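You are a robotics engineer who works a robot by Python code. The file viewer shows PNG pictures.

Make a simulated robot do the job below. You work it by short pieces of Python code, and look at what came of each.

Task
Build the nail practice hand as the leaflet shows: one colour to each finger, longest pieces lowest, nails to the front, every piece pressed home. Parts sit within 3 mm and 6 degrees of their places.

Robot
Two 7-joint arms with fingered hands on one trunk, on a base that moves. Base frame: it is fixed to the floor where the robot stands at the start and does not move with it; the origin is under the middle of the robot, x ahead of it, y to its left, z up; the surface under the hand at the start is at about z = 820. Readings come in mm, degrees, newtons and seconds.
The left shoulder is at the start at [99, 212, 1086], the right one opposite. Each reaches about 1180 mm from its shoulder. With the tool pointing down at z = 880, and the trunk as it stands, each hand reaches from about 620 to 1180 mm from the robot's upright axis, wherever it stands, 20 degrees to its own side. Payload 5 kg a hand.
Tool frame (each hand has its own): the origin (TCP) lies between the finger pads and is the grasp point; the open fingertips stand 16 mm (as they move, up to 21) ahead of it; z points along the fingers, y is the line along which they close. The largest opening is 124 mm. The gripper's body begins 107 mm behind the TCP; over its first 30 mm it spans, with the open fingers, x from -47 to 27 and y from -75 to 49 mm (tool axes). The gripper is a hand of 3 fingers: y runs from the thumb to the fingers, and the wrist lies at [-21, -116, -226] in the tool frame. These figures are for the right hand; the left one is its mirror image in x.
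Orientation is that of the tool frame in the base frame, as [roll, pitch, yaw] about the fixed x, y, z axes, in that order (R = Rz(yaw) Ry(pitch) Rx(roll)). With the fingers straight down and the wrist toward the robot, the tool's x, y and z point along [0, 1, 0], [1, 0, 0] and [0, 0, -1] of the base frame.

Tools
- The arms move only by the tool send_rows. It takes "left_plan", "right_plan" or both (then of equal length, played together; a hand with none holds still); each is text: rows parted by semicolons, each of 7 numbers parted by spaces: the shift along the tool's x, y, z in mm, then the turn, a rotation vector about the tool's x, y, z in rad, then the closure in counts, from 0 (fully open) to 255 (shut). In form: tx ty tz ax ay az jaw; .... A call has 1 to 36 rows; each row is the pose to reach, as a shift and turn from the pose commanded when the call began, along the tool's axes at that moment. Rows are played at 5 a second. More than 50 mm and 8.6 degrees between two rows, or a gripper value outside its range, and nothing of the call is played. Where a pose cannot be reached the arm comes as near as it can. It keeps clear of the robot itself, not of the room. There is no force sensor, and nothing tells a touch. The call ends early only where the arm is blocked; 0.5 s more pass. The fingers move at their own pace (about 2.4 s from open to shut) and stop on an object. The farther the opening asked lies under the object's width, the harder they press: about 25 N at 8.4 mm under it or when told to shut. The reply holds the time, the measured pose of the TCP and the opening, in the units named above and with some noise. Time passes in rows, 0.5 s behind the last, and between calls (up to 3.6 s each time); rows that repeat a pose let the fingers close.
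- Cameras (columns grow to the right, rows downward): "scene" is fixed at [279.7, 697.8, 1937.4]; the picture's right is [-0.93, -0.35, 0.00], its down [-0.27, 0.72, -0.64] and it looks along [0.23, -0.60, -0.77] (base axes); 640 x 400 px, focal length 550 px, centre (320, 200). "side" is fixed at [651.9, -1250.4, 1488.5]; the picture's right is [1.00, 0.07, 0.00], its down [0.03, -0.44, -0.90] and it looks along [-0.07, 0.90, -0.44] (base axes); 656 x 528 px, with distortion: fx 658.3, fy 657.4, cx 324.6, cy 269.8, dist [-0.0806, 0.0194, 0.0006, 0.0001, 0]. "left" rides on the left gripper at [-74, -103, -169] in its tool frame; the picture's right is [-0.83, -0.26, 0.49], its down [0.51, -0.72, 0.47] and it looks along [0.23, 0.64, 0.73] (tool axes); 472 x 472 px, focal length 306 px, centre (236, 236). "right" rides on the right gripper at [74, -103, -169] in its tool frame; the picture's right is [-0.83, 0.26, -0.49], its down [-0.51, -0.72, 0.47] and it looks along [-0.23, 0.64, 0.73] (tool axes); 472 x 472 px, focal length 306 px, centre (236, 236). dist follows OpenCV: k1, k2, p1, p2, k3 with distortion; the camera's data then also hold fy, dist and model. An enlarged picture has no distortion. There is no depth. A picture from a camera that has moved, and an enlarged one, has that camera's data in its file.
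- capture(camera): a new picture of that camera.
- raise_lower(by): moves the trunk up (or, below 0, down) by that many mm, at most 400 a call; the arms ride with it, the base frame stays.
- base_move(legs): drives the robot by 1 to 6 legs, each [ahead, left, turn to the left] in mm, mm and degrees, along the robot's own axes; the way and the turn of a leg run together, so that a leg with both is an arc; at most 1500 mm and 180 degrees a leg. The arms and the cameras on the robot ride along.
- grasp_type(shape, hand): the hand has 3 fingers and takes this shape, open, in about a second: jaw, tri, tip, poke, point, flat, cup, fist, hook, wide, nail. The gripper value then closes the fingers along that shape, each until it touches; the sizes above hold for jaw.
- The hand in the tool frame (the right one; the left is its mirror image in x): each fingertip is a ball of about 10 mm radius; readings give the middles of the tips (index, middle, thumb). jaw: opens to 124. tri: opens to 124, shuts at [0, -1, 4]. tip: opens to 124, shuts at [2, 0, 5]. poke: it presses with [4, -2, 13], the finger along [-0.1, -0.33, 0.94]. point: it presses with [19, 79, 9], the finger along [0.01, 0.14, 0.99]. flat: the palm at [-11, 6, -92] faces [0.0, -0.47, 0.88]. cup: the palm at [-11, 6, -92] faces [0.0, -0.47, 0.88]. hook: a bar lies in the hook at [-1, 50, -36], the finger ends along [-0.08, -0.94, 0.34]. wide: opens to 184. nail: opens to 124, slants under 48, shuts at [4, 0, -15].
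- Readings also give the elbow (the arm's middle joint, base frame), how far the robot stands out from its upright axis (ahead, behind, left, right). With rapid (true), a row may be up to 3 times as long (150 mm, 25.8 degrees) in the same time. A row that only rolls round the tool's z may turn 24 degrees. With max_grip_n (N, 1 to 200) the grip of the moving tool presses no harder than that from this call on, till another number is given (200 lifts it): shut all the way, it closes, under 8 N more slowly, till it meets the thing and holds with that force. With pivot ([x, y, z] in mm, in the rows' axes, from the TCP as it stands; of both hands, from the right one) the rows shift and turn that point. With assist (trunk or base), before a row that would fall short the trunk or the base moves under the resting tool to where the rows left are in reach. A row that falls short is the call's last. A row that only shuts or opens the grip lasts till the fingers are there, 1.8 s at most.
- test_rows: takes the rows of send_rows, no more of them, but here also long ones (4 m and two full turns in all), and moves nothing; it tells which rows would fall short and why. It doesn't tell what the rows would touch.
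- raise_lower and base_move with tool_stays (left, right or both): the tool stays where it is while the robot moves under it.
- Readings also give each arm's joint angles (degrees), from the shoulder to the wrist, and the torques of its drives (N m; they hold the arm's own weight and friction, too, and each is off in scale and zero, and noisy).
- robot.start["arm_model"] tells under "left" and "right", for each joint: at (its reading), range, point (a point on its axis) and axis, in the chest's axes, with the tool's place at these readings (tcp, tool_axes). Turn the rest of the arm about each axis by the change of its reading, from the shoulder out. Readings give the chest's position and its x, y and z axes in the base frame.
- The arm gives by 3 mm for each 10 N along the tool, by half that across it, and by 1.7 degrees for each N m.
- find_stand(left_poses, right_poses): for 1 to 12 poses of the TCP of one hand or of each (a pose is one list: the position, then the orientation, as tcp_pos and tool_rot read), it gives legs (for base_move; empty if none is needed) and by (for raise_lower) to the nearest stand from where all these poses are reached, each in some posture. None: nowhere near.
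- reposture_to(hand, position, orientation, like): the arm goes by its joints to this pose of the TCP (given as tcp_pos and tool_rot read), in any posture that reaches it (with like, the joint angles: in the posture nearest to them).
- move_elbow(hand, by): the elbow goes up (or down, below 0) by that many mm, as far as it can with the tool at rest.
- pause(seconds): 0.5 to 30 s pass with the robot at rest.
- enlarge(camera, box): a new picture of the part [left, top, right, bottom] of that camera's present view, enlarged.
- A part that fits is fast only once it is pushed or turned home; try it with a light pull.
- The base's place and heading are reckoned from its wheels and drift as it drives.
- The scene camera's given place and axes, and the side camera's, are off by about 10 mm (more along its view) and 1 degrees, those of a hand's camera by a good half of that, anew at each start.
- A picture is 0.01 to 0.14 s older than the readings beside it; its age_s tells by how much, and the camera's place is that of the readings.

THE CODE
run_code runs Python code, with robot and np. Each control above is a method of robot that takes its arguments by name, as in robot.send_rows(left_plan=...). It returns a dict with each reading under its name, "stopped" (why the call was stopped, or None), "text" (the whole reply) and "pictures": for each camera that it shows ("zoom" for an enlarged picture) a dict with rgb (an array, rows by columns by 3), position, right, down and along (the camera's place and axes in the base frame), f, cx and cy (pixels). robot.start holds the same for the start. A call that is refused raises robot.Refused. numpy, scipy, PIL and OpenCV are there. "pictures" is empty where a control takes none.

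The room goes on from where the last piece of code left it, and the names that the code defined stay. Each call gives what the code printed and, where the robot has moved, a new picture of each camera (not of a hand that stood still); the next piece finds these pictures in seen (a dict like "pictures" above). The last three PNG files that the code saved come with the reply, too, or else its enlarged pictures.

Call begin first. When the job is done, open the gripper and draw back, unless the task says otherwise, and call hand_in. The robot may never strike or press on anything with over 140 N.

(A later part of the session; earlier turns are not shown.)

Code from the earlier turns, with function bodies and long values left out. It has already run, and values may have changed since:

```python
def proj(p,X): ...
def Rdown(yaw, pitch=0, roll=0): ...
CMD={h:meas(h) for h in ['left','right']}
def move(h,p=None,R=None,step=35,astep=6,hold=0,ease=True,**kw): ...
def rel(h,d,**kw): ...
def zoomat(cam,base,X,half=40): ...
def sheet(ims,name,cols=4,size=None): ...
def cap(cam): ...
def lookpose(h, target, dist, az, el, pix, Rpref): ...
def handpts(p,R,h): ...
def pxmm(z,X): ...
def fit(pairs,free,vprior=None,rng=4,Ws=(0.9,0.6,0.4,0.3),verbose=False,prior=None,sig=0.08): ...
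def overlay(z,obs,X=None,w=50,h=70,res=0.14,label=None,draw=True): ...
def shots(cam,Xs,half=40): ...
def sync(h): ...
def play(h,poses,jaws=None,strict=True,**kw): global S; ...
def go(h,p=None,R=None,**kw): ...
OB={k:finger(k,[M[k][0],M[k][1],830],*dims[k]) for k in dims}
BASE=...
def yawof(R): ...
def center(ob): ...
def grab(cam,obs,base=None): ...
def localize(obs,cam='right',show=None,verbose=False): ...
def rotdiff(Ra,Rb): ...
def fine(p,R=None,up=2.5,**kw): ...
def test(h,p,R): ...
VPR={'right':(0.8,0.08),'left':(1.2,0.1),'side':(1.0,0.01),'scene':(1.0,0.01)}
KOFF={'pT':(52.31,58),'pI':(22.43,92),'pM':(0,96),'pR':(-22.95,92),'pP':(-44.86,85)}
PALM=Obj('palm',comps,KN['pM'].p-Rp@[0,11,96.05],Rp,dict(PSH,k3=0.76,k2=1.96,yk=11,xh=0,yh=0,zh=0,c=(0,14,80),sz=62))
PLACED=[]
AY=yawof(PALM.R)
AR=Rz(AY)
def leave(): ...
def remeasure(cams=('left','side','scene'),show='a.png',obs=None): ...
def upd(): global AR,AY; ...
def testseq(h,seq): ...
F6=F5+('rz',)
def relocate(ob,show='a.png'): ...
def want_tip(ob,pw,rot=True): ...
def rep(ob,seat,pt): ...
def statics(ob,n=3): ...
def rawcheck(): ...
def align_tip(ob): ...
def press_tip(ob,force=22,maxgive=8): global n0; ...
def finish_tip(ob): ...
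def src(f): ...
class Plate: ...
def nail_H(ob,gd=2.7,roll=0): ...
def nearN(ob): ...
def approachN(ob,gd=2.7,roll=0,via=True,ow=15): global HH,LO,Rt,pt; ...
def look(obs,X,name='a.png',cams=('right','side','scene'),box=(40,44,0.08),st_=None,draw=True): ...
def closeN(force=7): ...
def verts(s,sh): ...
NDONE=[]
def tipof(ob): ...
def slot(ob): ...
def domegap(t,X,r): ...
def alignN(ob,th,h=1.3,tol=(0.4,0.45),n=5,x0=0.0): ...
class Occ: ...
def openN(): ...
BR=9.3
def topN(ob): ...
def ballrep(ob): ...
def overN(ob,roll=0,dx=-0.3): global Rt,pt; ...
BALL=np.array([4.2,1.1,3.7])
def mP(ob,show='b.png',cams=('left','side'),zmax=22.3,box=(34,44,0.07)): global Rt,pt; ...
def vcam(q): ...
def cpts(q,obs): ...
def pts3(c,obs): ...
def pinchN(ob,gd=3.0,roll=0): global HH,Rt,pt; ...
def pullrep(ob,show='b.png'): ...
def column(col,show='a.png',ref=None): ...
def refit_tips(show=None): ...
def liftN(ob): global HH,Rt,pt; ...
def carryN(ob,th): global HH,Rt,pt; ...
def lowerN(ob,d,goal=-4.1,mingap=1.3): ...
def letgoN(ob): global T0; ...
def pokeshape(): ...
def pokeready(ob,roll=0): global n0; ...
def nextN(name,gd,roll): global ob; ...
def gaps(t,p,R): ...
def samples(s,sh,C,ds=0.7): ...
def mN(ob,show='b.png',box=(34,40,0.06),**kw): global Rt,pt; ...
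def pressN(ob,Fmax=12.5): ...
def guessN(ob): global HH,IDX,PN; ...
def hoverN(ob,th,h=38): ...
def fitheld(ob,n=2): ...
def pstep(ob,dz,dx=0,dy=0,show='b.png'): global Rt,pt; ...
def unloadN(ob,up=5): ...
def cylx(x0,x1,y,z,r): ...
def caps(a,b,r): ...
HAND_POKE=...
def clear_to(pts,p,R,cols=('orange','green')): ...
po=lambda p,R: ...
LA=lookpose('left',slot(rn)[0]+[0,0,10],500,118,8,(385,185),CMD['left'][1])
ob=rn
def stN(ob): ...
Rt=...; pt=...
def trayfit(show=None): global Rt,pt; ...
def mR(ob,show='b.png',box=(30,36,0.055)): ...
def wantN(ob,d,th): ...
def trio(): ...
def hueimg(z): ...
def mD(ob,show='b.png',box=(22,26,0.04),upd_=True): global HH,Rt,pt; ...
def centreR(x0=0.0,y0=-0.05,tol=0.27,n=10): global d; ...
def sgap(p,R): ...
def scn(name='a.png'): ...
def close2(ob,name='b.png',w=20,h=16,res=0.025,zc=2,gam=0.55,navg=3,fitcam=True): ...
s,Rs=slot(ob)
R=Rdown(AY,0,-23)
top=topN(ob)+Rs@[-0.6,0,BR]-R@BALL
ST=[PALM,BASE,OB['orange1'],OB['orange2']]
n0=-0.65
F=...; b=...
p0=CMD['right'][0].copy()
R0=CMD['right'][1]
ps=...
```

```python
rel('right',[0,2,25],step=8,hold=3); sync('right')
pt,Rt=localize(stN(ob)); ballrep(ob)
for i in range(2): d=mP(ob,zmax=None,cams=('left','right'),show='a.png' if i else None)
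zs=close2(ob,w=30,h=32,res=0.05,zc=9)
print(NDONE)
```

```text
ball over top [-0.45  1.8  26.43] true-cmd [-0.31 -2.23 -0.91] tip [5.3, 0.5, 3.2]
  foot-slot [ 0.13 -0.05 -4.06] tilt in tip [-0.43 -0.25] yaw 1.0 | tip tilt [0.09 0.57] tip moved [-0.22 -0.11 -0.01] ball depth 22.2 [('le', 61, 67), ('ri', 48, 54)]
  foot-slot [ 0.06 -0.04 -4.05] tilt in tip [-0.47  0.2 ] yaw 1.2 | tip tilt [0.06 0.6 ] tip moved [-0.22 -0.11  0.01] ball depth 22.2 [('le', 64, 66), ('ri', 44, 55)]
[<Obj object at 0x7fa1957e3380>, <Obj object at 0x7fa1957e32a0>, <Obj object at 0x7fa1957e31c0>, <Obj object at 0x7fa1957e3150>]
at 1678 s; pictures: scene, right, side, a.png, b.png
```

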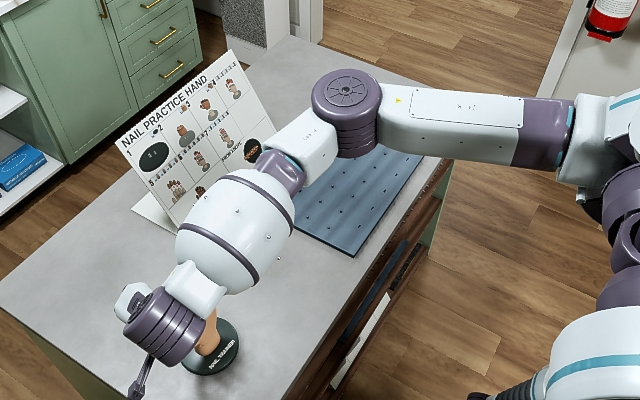

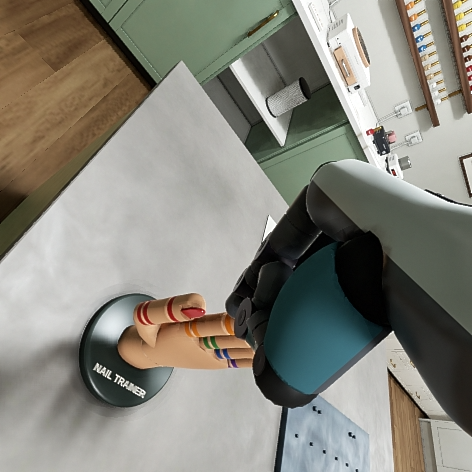

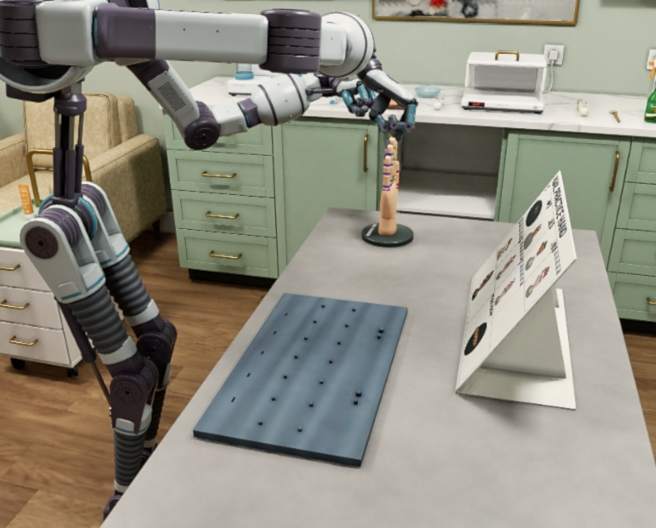

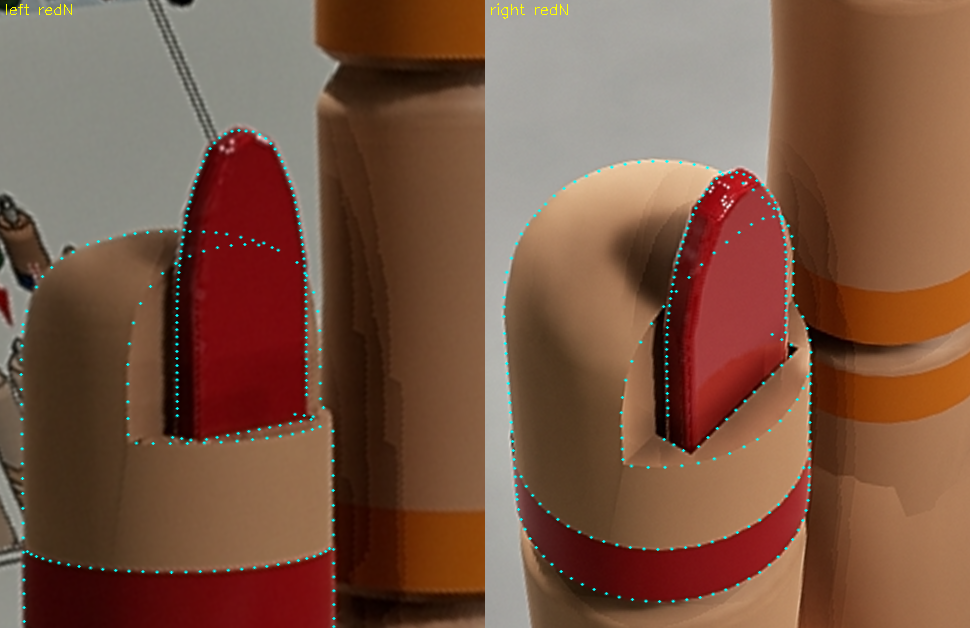

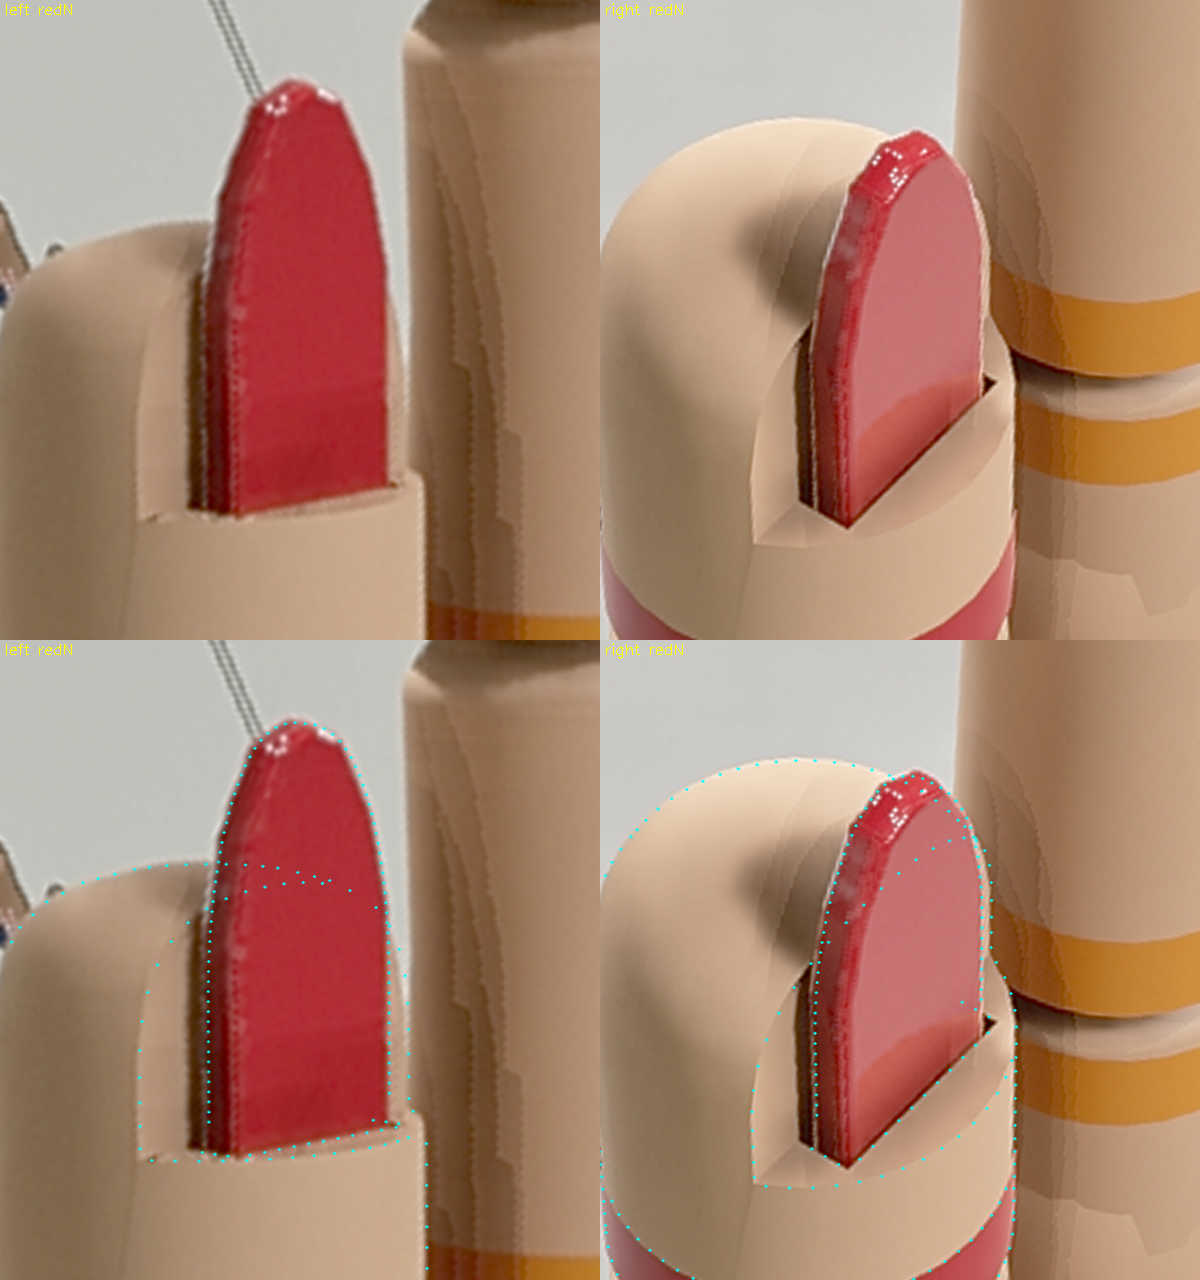

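```python
t=tipof(ob); s,Rs=slot(ob)
def lean():
    q=grab('left',[t,OB['red1'],OB['orange1']]); z=q[0][0]; X=center(t); u0=np.array(proj(z,X))
    fit(q,{},{z['view']:(6,0.002)},rng=4); u1=np.array(proj(z,X)); return (u1-u0)/pxmm(z,X)
print(lean())
want=np.array([-0.4,1.9,1.5])
pt,Rt=localize(stN(ob)); e=topN(ob)+Rs@(want+[0,0,BR+3.5])-(pt+Rt@BALL)
move('right',CMD['right'][0]+e,step=8,hold=3); pt,Rt=localize(stN(ob)); b=ballrep(ob)
for i in range(8):
    e=topN(ob)+Rs@(want+[0,0,BR])-(pt+Rt@BALL)
    if i==0: move('right',CMD['right'][0]+e*[0.6,0.6,1],step=3,hold=3)
    else: fine(CMD['right'][0]+e*0.55)
    pt,Rt=localize(stN(ob)); b=ballrep(ob)
    if abs(b[0]-want[0])<0.45 and abs(b[1]-want[1])<0.5: break
L0=lean(); print(L0)
```

```text
[-2.17 -0.33]
    ball over top [-0.81  1.68  5.59] true-cmd [-0.84 -2.39 -0.38] tip [5.3, 0.5, 3.2]
    ball over top [-0.59  1.56  1.23] true-cmd [-0.93 -2.65 -0.65] tip [5.3, 0.5, 3.2]
[-2.13 -0.35]
at 1681 s; pictures: scene, right, side, 8428_zoom.png, 8429_zoom.png, 8431_zoom.png
```

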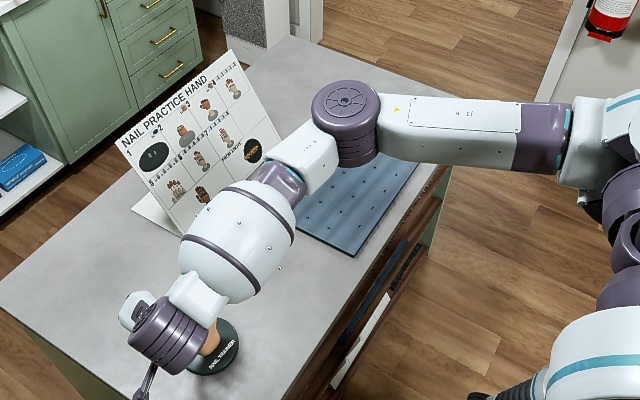

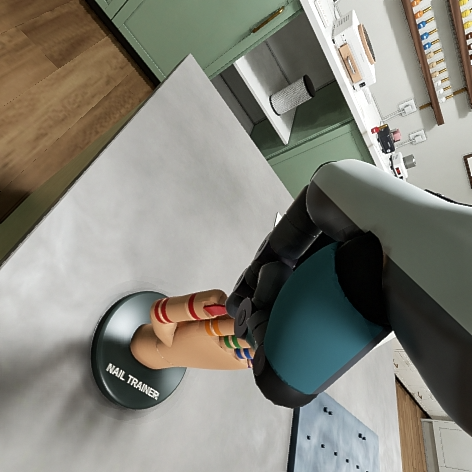

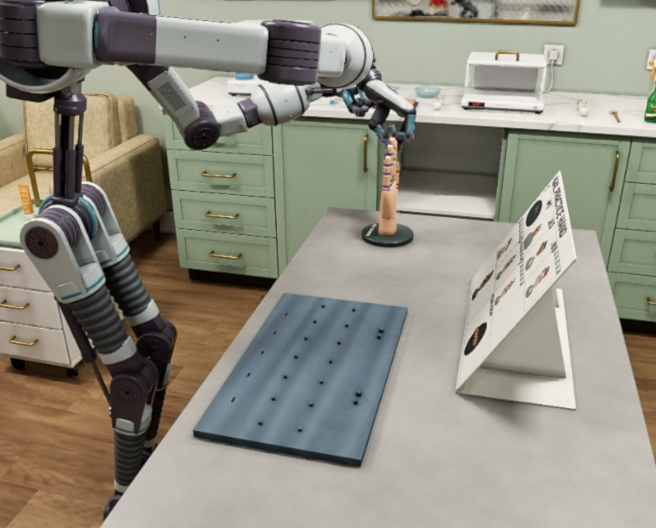

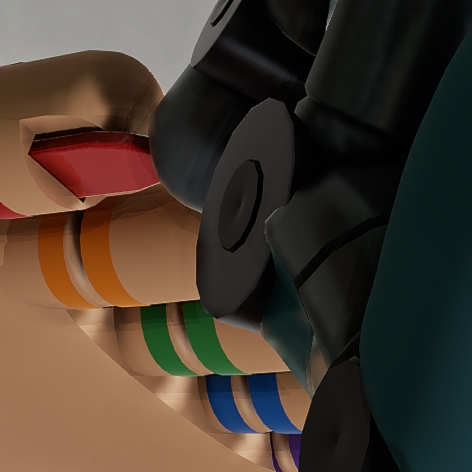

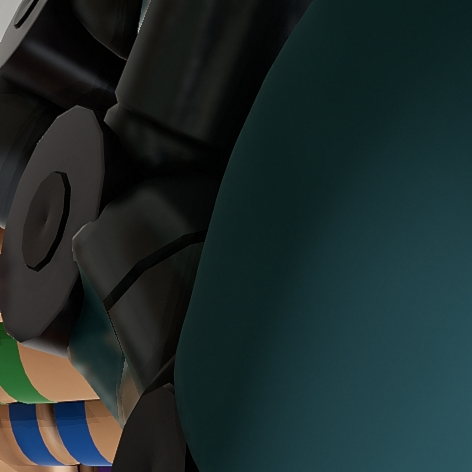

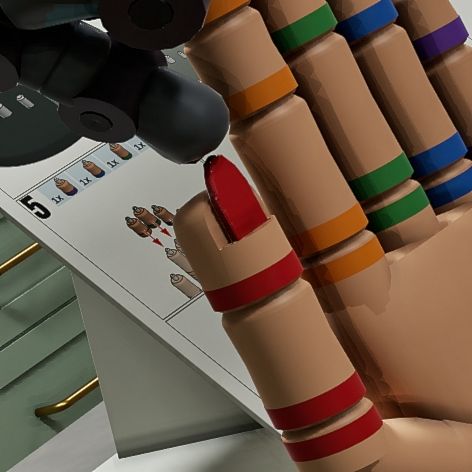

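```python
n0=-0.6
for i in range(7):
    _,b,F=pstep(ob,2.1 if i==0 else 1.25,0,0,show=None); L=lean()-L0; print('        lean',L)
    if F>=12.5 or np.linalg.norm(L)>1.0: break
look([ob,tipof(ob)],slot(ob)[0]+[0,0,18],'a.png',cams=('left','right'),st_=ST,box=(44,50,0.07))
```

```text
ball over top [-0.64  1.44 -0.49] true-cmd [-1.02 -2.78 -0.27] tip [5.3, 0.5, 3.2]
      1 N
        lean [0.05 0.12]
    ball over top [-0.84  1.4  -0.68] true-cmd [-1.23 -2.78  0.79] tip [4.9, 0.5, 3.2]
      5 N
        lean [0.06 0.31]
    ball over top [-0.74  1.27 -1.  ] true-cmd [-1.17 -2.93  1.71] tip [4.9, 0.5, 3.2]
      8 N
        lean [0.08 0.65]
    ball over top [ 0.26  1.7  -1.01] true-cmd [-0.09 -2.74  2.96] tip [5.4, -2.2, 1.5]
      12 N
        lean [0.72 1.13]
at 1685 s; pictures: scene, right, side, a.png
```

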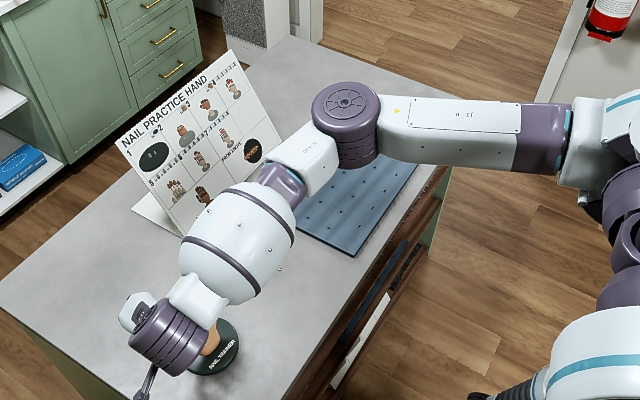

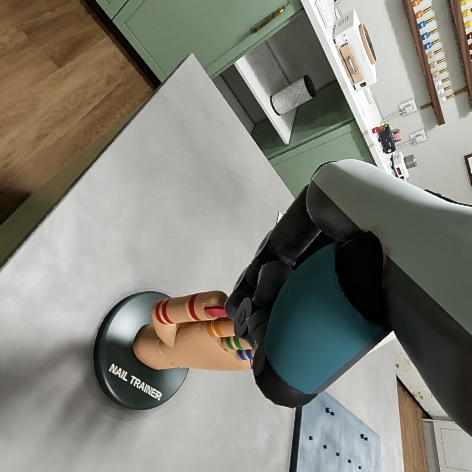

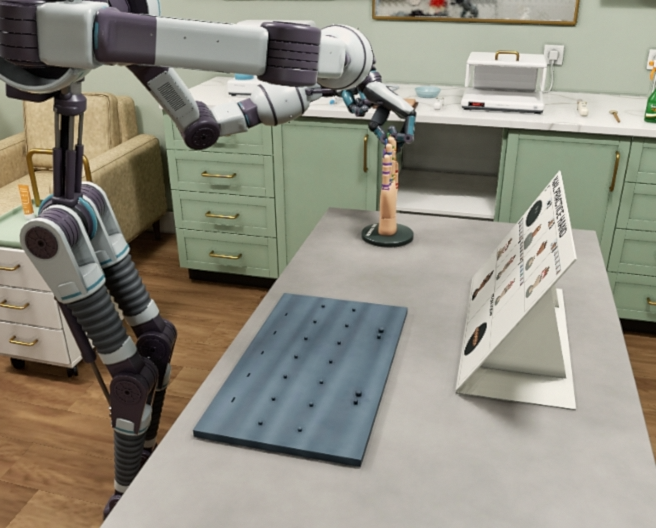

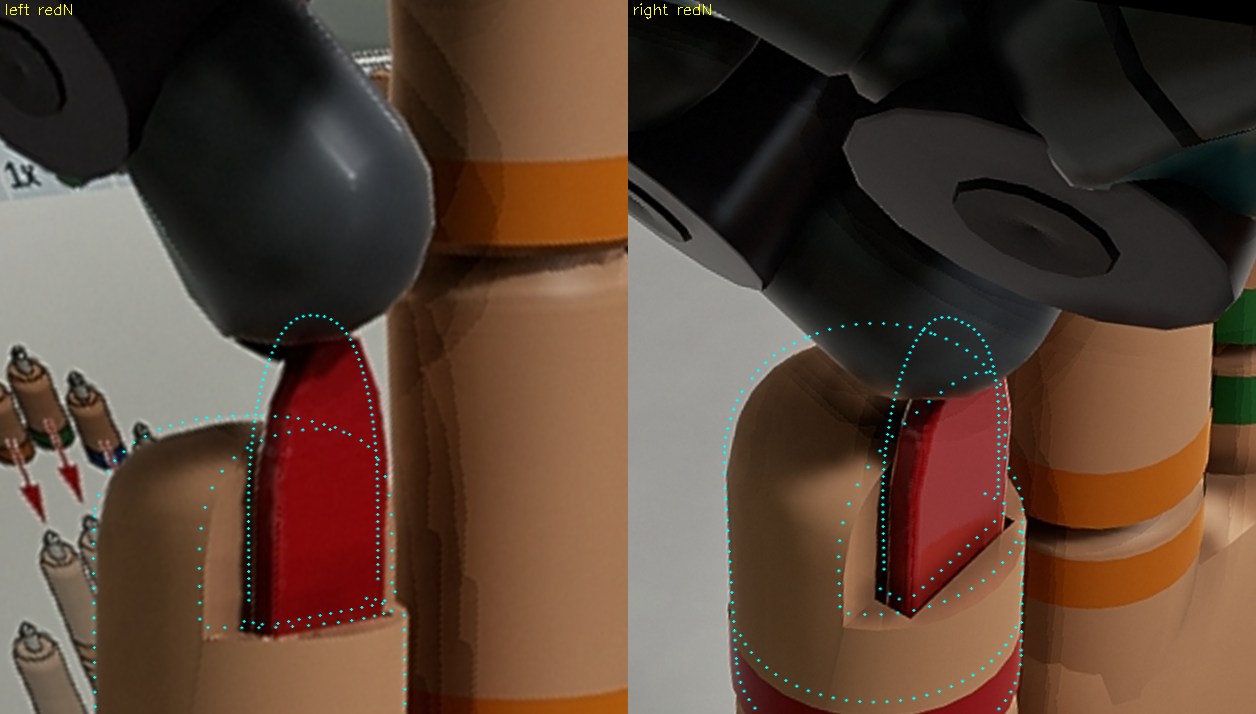

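```python
p0=CMD['right'][0].copy(); R0=CMD['right'][1]
ps=[]
for k in range(1,7): ps+=[(p0+[0,0,1.3*k],R0)]*2
play('right',ps)
rel('right',[0,2,25],step=8,hold=3); sync('right')
for i in range(2): d=mP(ob,zmax=None,cams=('left','right'),show='a.png' if i else None)
print(lean()-L0)
```

```text
foot-slot [ 0.48 -0.34 -4.06] tilt in tip [-1.25  0.67] yaw 0.2 | tip tilt [ 0.1  -0.41] tip moved [-0.79  0.07 -0.  ] ball depth 24.3 [('le', 63, 65), ('ri', 51, 58)]
  foot-slot [ 0.47 -0.47 -4.07] tilt in tip [-1.18  0.9 ] yaw 0.8 | tip tilt [ 0.13 -0.41] tip moved [-0.78  0.06 -0.03] ball depth 24.3 [('le', 65, 67), ('ri', 48, 54)]
[ 0.08 -0.02]
at 1690 s; pictures: scene, right, side, a.png
```

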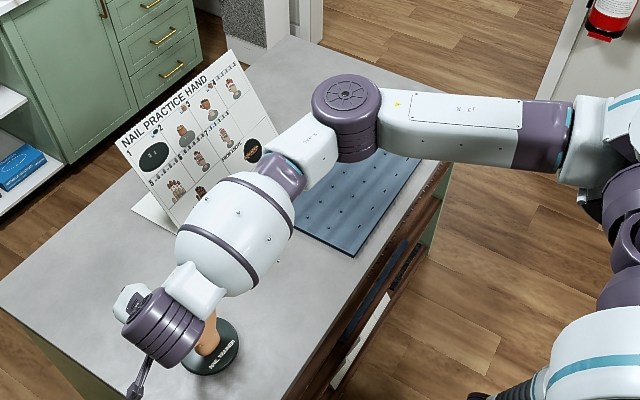

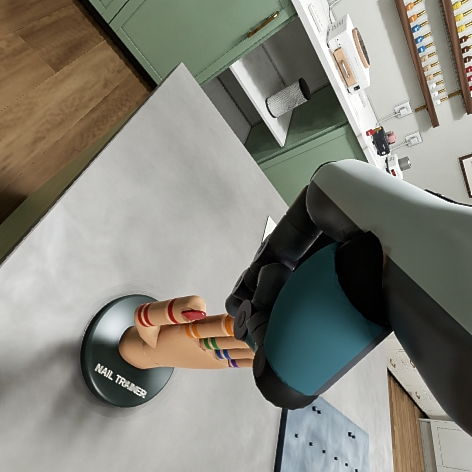

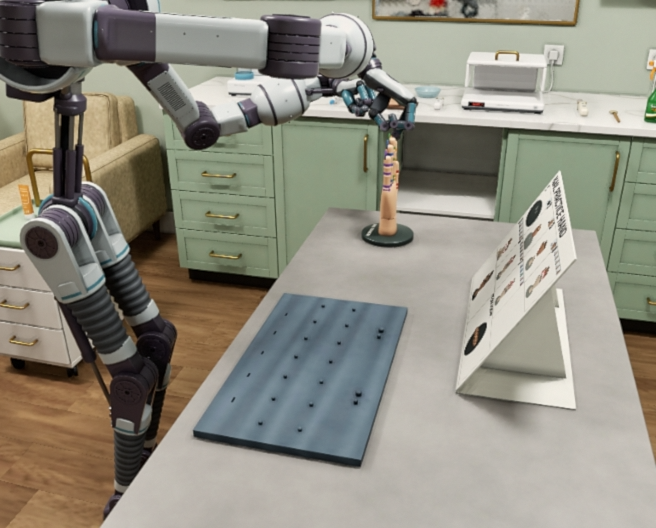

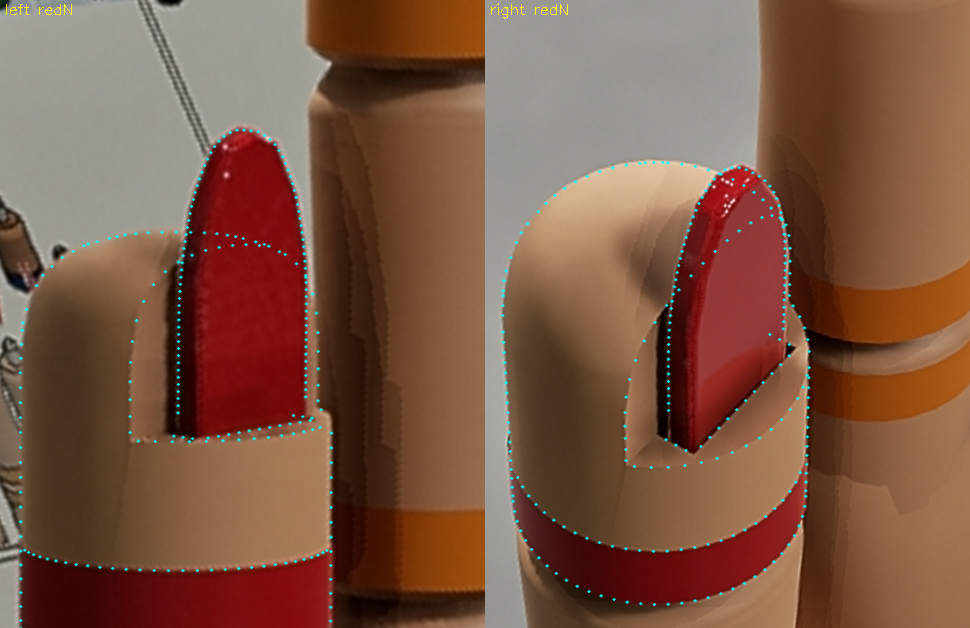

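```python
p=CMD['right'][0].copy(); move('right',[p[0],p[1]+4,1170],step=15,hold=1); sync('right')
if ob not in NDONE: NDONE.append(ob)
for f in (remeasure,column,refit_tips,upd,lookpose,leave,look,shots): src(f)
print([o_.name for o_ in PLACED]); print(LA)
```

```text
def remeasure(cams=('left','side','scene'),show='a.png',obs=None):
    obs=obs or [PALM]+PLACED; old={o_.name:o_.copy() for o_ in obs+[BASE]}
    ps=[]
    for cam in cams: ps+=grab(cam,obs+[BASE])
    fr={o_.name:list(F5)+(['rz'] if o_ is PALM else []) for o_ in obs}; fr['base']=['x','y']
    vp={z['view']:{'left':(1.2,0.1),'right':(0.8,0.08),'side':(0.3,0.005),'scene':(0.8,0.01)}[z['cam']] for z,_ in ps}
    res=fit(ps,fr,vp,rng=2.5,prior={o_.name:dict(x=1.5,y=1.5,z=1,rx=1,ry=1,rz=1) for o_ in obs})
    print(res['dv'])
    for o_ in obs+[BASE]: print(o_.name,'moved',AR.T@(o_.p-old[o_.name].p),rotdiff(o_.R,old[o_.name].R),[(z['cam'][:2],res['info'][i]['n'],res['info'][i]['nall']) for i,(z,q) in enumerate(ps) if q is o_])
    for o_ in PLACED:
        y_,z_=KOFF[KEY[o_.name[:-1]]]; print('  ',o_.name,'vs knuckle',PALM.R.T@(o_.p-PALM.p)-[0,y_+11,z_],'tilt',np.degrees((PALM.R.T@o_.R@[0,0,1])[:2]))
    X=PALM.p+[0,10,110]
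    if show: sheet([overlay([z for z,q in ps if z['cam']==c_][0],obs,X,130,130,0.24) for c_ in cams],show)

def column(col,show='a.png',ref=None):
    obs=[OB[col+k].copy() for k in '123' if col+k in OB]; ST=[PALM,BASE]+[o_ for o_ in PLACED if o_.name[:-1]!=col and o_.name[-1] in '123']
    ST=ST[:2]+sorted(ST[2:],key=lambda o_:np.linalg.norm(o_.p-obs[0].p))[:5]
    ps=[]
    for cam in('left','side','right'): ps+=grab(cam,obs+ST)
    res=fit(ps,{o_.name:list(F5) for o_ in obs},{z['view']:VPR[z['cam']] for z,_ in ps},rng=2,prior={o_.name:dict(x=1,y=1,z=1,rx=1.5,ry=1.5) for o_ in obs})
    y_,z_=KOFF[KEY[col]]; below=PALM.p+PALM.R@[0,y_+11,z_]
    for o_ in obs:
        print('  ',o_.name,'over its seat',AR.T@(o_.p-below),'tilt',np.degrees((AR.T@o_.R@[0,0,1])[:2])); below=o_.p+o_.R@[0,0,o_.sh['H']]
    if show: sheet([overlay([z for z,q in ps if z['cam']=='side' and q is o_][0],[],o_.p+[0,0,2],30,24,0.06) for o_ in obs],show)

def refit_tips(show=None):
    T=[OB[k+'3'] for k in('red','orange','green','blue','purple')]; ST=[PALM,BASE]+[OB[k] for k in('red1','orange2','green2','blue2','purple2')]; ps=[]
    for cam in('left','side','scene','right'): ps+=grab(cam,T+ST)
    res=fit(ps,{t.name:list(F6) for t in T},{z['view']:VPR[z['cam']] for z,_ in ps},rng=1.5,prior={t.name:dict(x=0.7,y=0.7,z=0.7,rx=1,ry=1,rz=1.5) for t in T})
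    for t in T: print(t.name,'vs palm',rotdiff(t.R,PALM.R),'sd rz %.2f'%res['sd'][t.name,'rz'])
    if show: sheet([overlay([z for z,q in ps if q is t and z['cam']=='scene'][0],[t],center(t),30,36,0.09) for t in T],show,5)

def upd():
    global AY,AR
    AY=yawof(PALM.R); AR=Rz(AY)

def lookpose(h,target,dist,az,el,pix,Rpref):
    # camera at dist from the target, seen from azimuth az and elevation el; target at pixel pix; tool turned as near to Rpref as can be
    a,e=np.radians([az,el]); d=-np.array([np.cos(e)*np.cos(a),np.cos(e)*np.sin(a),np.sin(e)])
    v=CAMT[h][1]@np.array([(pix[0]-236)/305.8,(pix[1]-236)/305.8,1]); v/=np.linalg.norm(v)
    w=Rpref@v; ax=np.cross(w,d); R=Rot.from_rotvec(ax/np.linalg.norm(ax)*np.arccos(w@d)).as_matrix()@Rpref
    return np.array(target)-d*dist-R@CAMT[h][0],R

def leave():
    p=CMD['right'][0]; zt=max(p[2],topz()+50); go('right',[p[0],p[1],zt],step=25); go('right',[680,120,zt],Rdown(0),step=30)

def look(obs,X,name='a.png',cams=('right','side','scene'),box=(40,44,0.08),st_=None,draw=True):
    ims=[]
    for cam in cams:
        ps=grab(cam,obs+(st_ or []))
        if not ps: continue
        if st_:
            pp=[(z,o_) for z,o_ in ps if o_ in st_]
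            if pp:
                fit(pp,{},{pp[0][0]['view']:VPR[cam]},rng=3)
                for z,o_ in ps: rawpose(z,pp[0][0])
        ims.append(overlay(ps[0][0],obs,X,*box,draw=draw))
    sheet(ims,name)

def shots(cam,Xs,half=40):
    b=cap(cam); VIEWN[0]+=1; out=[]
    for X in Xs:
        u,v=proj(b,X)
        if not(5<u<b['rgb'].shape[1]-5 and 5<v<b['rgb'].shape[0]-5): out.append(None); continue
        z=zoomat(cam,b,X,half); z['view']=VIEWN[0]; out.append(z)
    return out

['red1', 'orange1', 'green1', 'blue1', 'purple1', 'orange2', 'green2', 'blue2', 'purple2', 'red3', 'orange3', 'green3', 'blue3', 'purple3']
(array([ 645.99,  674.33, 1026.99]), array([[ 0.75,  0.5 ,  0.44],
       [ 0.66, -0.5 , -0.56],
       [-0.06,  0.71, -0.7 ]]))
at 1692 s; pictures: scene, right, side
```

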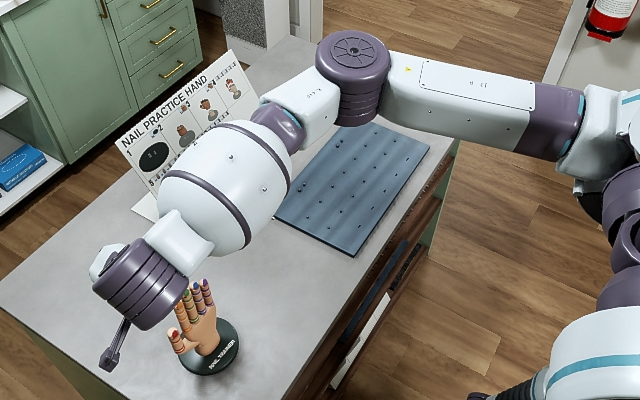

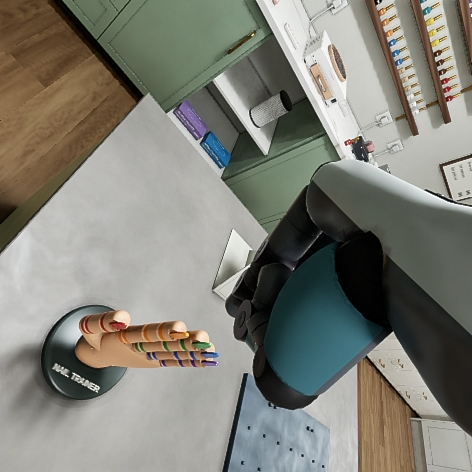

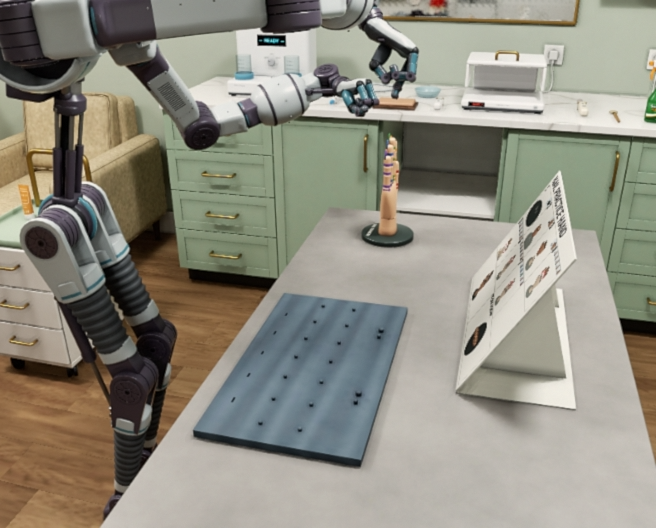

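```python
go('right',[680,120,1170],Rdown(0),step=30)
remeasure(cams=('left','side','scene','right'),show='a.png')
upd(); print('AY',AY, BASE.p, rotdiff(PALM.R,AR))
refit_tips()
for c in ('red','orange','green','blue','purple'): column(c,show=None)
```

```text
{1460: array([-0.8 , -0.55, -1.47, -0.01, -0.08, -0.11]), 1461: array([ 0.06, -0.19, -0.09, -0.  ,  0.  ,  0.  ]), 1462: array([-0.06, -0.33, -2.02,  0.01, -0.02, -0.  ]), 1463: array([-0.43, -1.22, -0.49, -0.09,  0.01,  0.02])}
palm moved [ 0.08  0.77 -0.05] [ 0.01 -0.02  1.25] [('le', 156, 186), ('si', 67, 83), ('sc', 113, 135), ('ri', 0, 0)]
red1 moved [-1.34  0.69 -0.04] [-0.01 -0.05 -0.  ] [('le', 148, 166), ('si', 46, 61), ('sc', 122, 129)]
orange1 moved [-0.63  0.72 -0.05] [ 0.02 -0.09 -0.  ] [('le', 114, 140), ('si', 23, 32), ('sc', 109, 123), ('ri', 43, 46)]
green1 moved [-0.11  0.72 -0.07] [-0.02 -0.07 -0.  ] [('le', 88, 95), ('si', 0, 0), ('sc', 59, 80), ('ri', 74, 78)]
blue1 moved [0.34 0.78 0.01] [-0.4  -0.27 -0.  ] [('le', 82, 91), ('si', 26, 34), ('sc', 57, 80), ('ri', 36, 39)]
purple1 moved [ 0.85  0.74 -0.21] [ 0.53  0.33 -0.  ] [('le', 67, 80), ('si', 71, 127), ('sc', 72, 84), ('ri', 53, 63)]
orange2 moved [-0.72  0.73 -0.02] [0.05 0.1  0.  ] [('le', 96, 114), ('si', 40, 49), ('sc', 82, 99), ('ri', 39, 39)]
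green2 moved [-0.23  0.74 -0.11] [0.34 0.3  0.  ] [('le', 57, 69), ('si', 15, 44), ('sc', 57, 69), ('ri', 73, 75)]
blue2 moved [ 0.35  0.78 -0.11] [0.43 0.05 0.  ] [('le', 58, 67), ('si', 20, 39), ('sc', 60, 74), ('ri', 67, 70)]
purple2 moved [ 0.87  0.74 -0.04] [-0.18 -0.17 -0.  ] [('le', 48, 62), ('si', 69, 99), ('sc', 62, 66), ('ri', 38, 42)]
red3 moved [-0.59  0.64 -0.07] [-0.25 -0.15 -0.  ] [('le', 150, 181), ('si', 64, 95), ('sc', 210, 233)]
orange3 moved [-0.74  0.73  0.01] [ 0.08  0.05 -0.  ] [('le', 119, 129), ('si', 40, 59), ('sc', 181, 206), ('ri', 91, 109)]
green3 moved [-0.3   0.75  0.05] [-0.11  0.06  0.  ] [('le', 84, 89), ('si', 62, 78), ('sc', 173, 195), ('ri', 174, 185)]
blue3 moved [0.25 0.75 0.05] [-0.27 -0.07 -0.  ] [('le', 68, 78), ('si', 41, 105), ('sc', 145, 159), ('ri', 150, 159)]
purple3 moved [ 0.81  0.74 -0.02] [-0.23 -0.18  0.  ] [('le', 76, 84), ('si', 89, 140), ('sc', 149, 164), ('ri', 151, 161)]
base moved [-0.07  0.09  0.  ] [0. 0. 0.] [('le', 111, 116), ('si', 139, 262), ('sc', 129, 178), ('ri', 124, 126)]
   red1 vs knuckle [0.08 0.07 0.06] tilt [-0.1  -0.23]
   orange1 vs knuckle [-0.08  0.01  0.12] tilt [-0.18 -0.15]
   green1 vs knuckle [-0.07 -0.09  0.19] tilt [-0.36  0.3 ]
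   blue1 vs knuckle [-0.04 -0.06  0.19] tilt [-0.19  0.06]
   purple1 vs knuckle [ 0.   -0.09  0.2 ] tilt [0.05 0.03]
   orange2 vs knuckle [-0.25  0.06 39.26] tilt [-0.3  -0.03]
   green2 vs knuckle [-0.26 -0.04 43.35] tilt [-0.53  0.32]
   blue2 vs knuckle [-0.23 -0.04 40.37] tilt [-0.43  0.25]
   purple2 vs knuckle [-0.19 -0.04 32.37] tilt [-0.14 -0.16]
   red3 vs knuckle [-0.06  0.11 34.08] tilt [-0.36 -0.17]
   orange3 vs knuckle [-0.34  0.02 64.3 ] tilt [-0.48 -0.11]
   green3 vs knuckle [-0.45  0.02 71.34] tilt [-0.22  0.1 ]
   blue3 vs knuckle [-0.35  0.05 66.39] tilt [-0.46 -0.31]
   purple3 vs knuckle [-0.25  0.07 53.48] tilt [-0.09 -1.06]
AY -11.63970468987442 [692.49 273.63 835.72] [ 0.08  0.27 -0.  ]
red3 vs palm [ 0.06 -0.36 -1.46] sd rz 0.30
orange3 vs palm [ 0.15 -0.29 -1.22] sd rz 0.28
green3 vs palm [-0.19 -0.14 -1.78] sd rz 0.26
blue3 vs palm [ 0.2  -0.41 -1.33] sd rz 0.28
purple3 vs palm [ 0.88 -0.19  0.08] sd rz 0.31
   red1 over its seat [ 0.32 -0.23  0.14] tilt [-0.3   0.23]
   red3 over its seat [ 0.08  0.   -0.01] tilt [-0.22 -0.04]
   orange1 over its seat [-0.05 -0.09  0.13] tilt [ 0.08 -0.05]
   orange2 over its seat [-0.08  0.16  0.1 ] tilt [ 0.04 -0.03]
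   orange3 over its seat [-0.04  0.03 -0.01] tilt [-0.01 -0.31]
   green1 over its seat [-0.08 -0.1   0.22] tilt [-0.13  0.34]
   green2 over its seat [ 0.06 -0.17  0.1 ] tilt [-0.18  0.3 ]
   green3 over its seat [ 0.04 -0.08 -0.07] tilt [0.08 0.21]
   blue1 over its seat [ 0.02 -0.17  0.05] tilt [ 0.73 -0.83]
   blue2 over its seat [-0.59  0.69  0.25] tilt [0.13 0.2 ]
   blue3 over its seat [-0.09  0.06 -0.  ] tilt [-0.06 -0.3 ]
   purple1 over its seat [ 0.   -0.1   0.19] tilt [ 0.29 -0.24]
   purple2 over its seat [-0.19  0.17  0.17] tilt [ 0.17 -0.06]
   purple3 over its seat [-0.05  0.14  0.1 ] tilt [ 0.13 -0.89]
at 1695 s; pictures: scene, right, side
```

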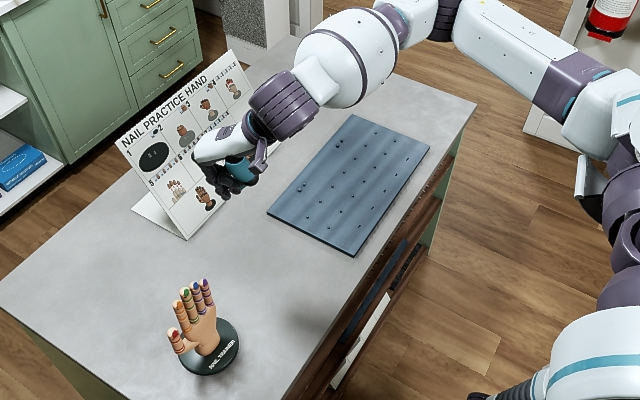

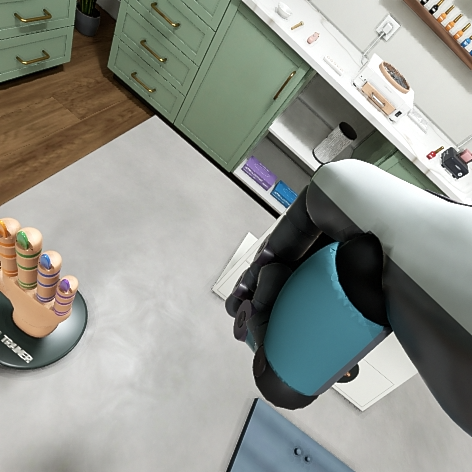

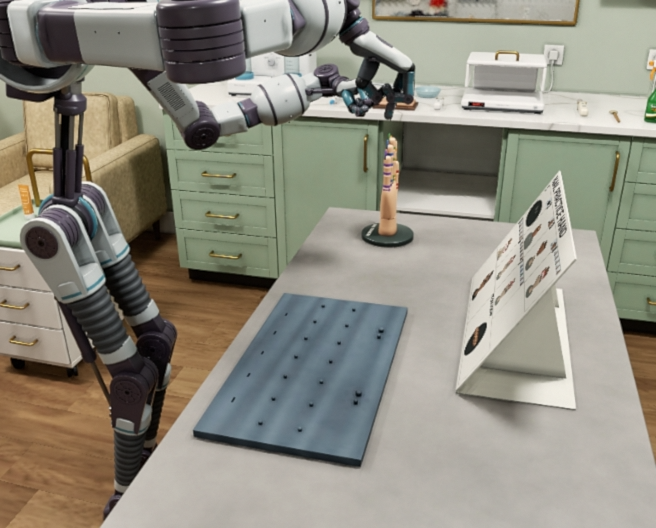

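```python
print('palm-base',AR.T@(PALM.p-BASE.p), 'base yaw',yawof(BASE.R),'palm yaw',yawof(PALM.R))
print(PALM.sh); print(KOFF)
for i in range(2):
    P_=PALM.copy(); B_=BASE.copy(); ps=[]
    for cam in('left','side','scene','right'): ps+=grab(cam,[P_,B_])
    res=fit(ps,{P_.name:list(F6),B_.name:['x','y','z']},{z['view']:VPR[z['cam']] for z,_ in ps},rng=2.0)
    print(AR.T@(P_.p-B_.p),rotdiff(P_.R,AR),[(z['cam'][:2],o_.name,res['info'][k]['n'],res['info'][k]['nall']) for k,(z,o_) in enumerate(ps)])
sheet([overlay(z,[P_,B_],BASE.p+[0,0,5],150,110,0.25) for z,o_ in ps if o_ is B_],'a.png',2)
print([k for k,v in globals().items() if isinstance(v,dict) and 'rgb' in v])
import os,glob; print(len(glob.glob('*.png')), sorted(glob.glob('*.png'),key=os.path.getmtime)[-10:])
```

```text
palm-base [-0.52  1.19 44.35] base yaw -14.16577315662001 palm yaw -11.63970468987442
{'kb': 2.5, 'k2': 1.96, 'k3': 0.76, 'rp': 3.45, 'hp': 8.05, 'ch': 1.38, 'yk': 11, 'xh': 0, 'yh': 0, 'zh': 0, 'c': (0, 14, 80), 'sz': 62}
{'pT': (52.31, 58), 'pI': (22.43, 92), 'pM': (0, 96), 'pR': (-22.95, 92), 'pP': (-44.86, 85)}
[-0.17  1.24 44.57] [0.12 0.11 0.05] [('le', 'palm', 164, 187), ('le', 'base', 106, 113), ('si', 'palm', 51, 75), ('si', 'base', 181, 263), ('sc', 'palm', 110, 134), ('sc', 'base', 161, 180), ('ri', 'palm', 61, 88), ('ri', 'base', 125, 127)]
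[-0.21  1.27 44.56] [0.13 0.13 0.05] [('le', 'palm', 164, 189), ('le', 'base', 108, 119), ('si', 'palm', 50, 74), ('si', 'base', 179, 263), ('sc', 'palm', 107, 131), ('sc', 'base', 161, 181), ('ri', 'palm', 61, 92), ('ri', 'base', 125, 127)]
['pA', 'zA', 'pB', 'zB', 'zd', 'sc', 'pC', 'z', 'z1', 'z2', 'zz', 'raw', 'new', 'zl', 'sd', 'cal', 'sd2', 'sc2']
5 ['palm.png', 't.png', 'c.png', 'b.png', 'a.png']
at 1695 s; pictures: a.png
```

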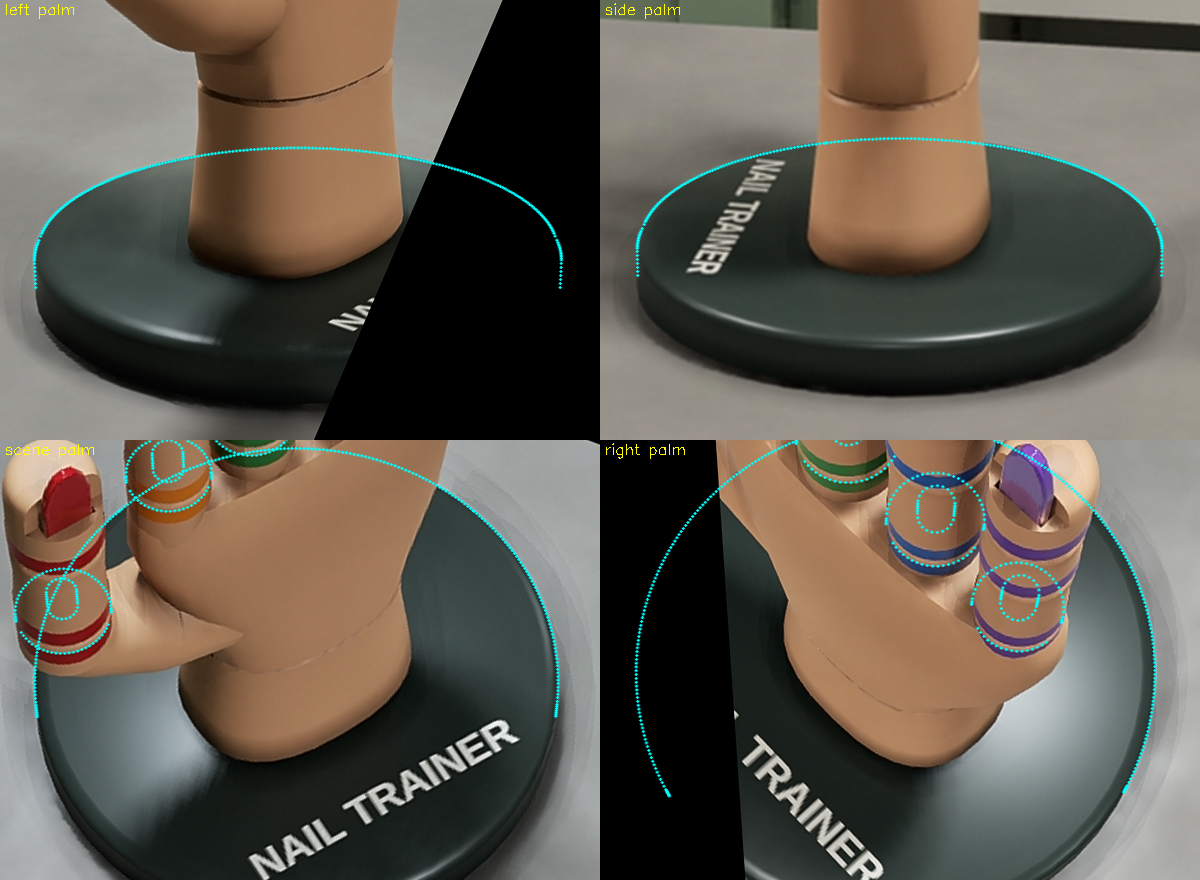

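```python
ims=[]
for cam in('left','side'):
    b=cap(cam)
    X=BASE.p+[0,0,25]; half=int(max(36*pxmm(b,X),b['rgb'].shape[0]/12+1)); z=zoomat(cam,b,X,half)
    z['rgb']=(255*(z['rgb']/255.)**0.7).astype(np.uint8)
    ims.append(overlay(z,[],X,70,76,0.08))
sheet(ims,'a.png',2)
print(cap('left')['position'])
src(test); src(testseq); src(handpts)
print([k for k in OB]); print(OB.get('wrist') and (OB['wrist'].sh,OB['wrist'].p))
```

```text
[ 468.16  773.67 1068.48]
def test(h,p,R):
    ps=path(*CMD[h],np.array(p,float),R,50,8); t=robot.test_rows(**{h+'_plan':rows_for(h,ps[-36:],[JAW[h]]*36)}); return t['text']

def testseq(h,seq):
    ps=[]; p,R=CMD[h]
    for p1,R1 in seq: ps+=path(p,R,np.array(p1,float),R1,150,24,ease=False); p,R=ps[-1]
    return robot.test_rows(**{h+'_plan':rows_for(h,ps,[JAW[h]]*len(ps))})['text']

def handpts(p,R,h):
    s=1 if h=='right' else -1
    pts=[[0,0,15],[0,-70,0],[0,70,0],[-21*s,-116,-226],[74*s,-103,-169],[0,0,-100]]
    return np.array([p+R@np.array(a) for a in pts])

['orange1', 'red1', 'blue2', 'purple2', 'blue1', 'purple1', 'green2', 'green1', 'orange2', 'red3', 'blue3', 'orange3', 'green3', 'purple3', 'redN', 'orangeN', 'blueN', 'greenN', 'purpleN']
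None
at 1695 s; pictures: a.png
```

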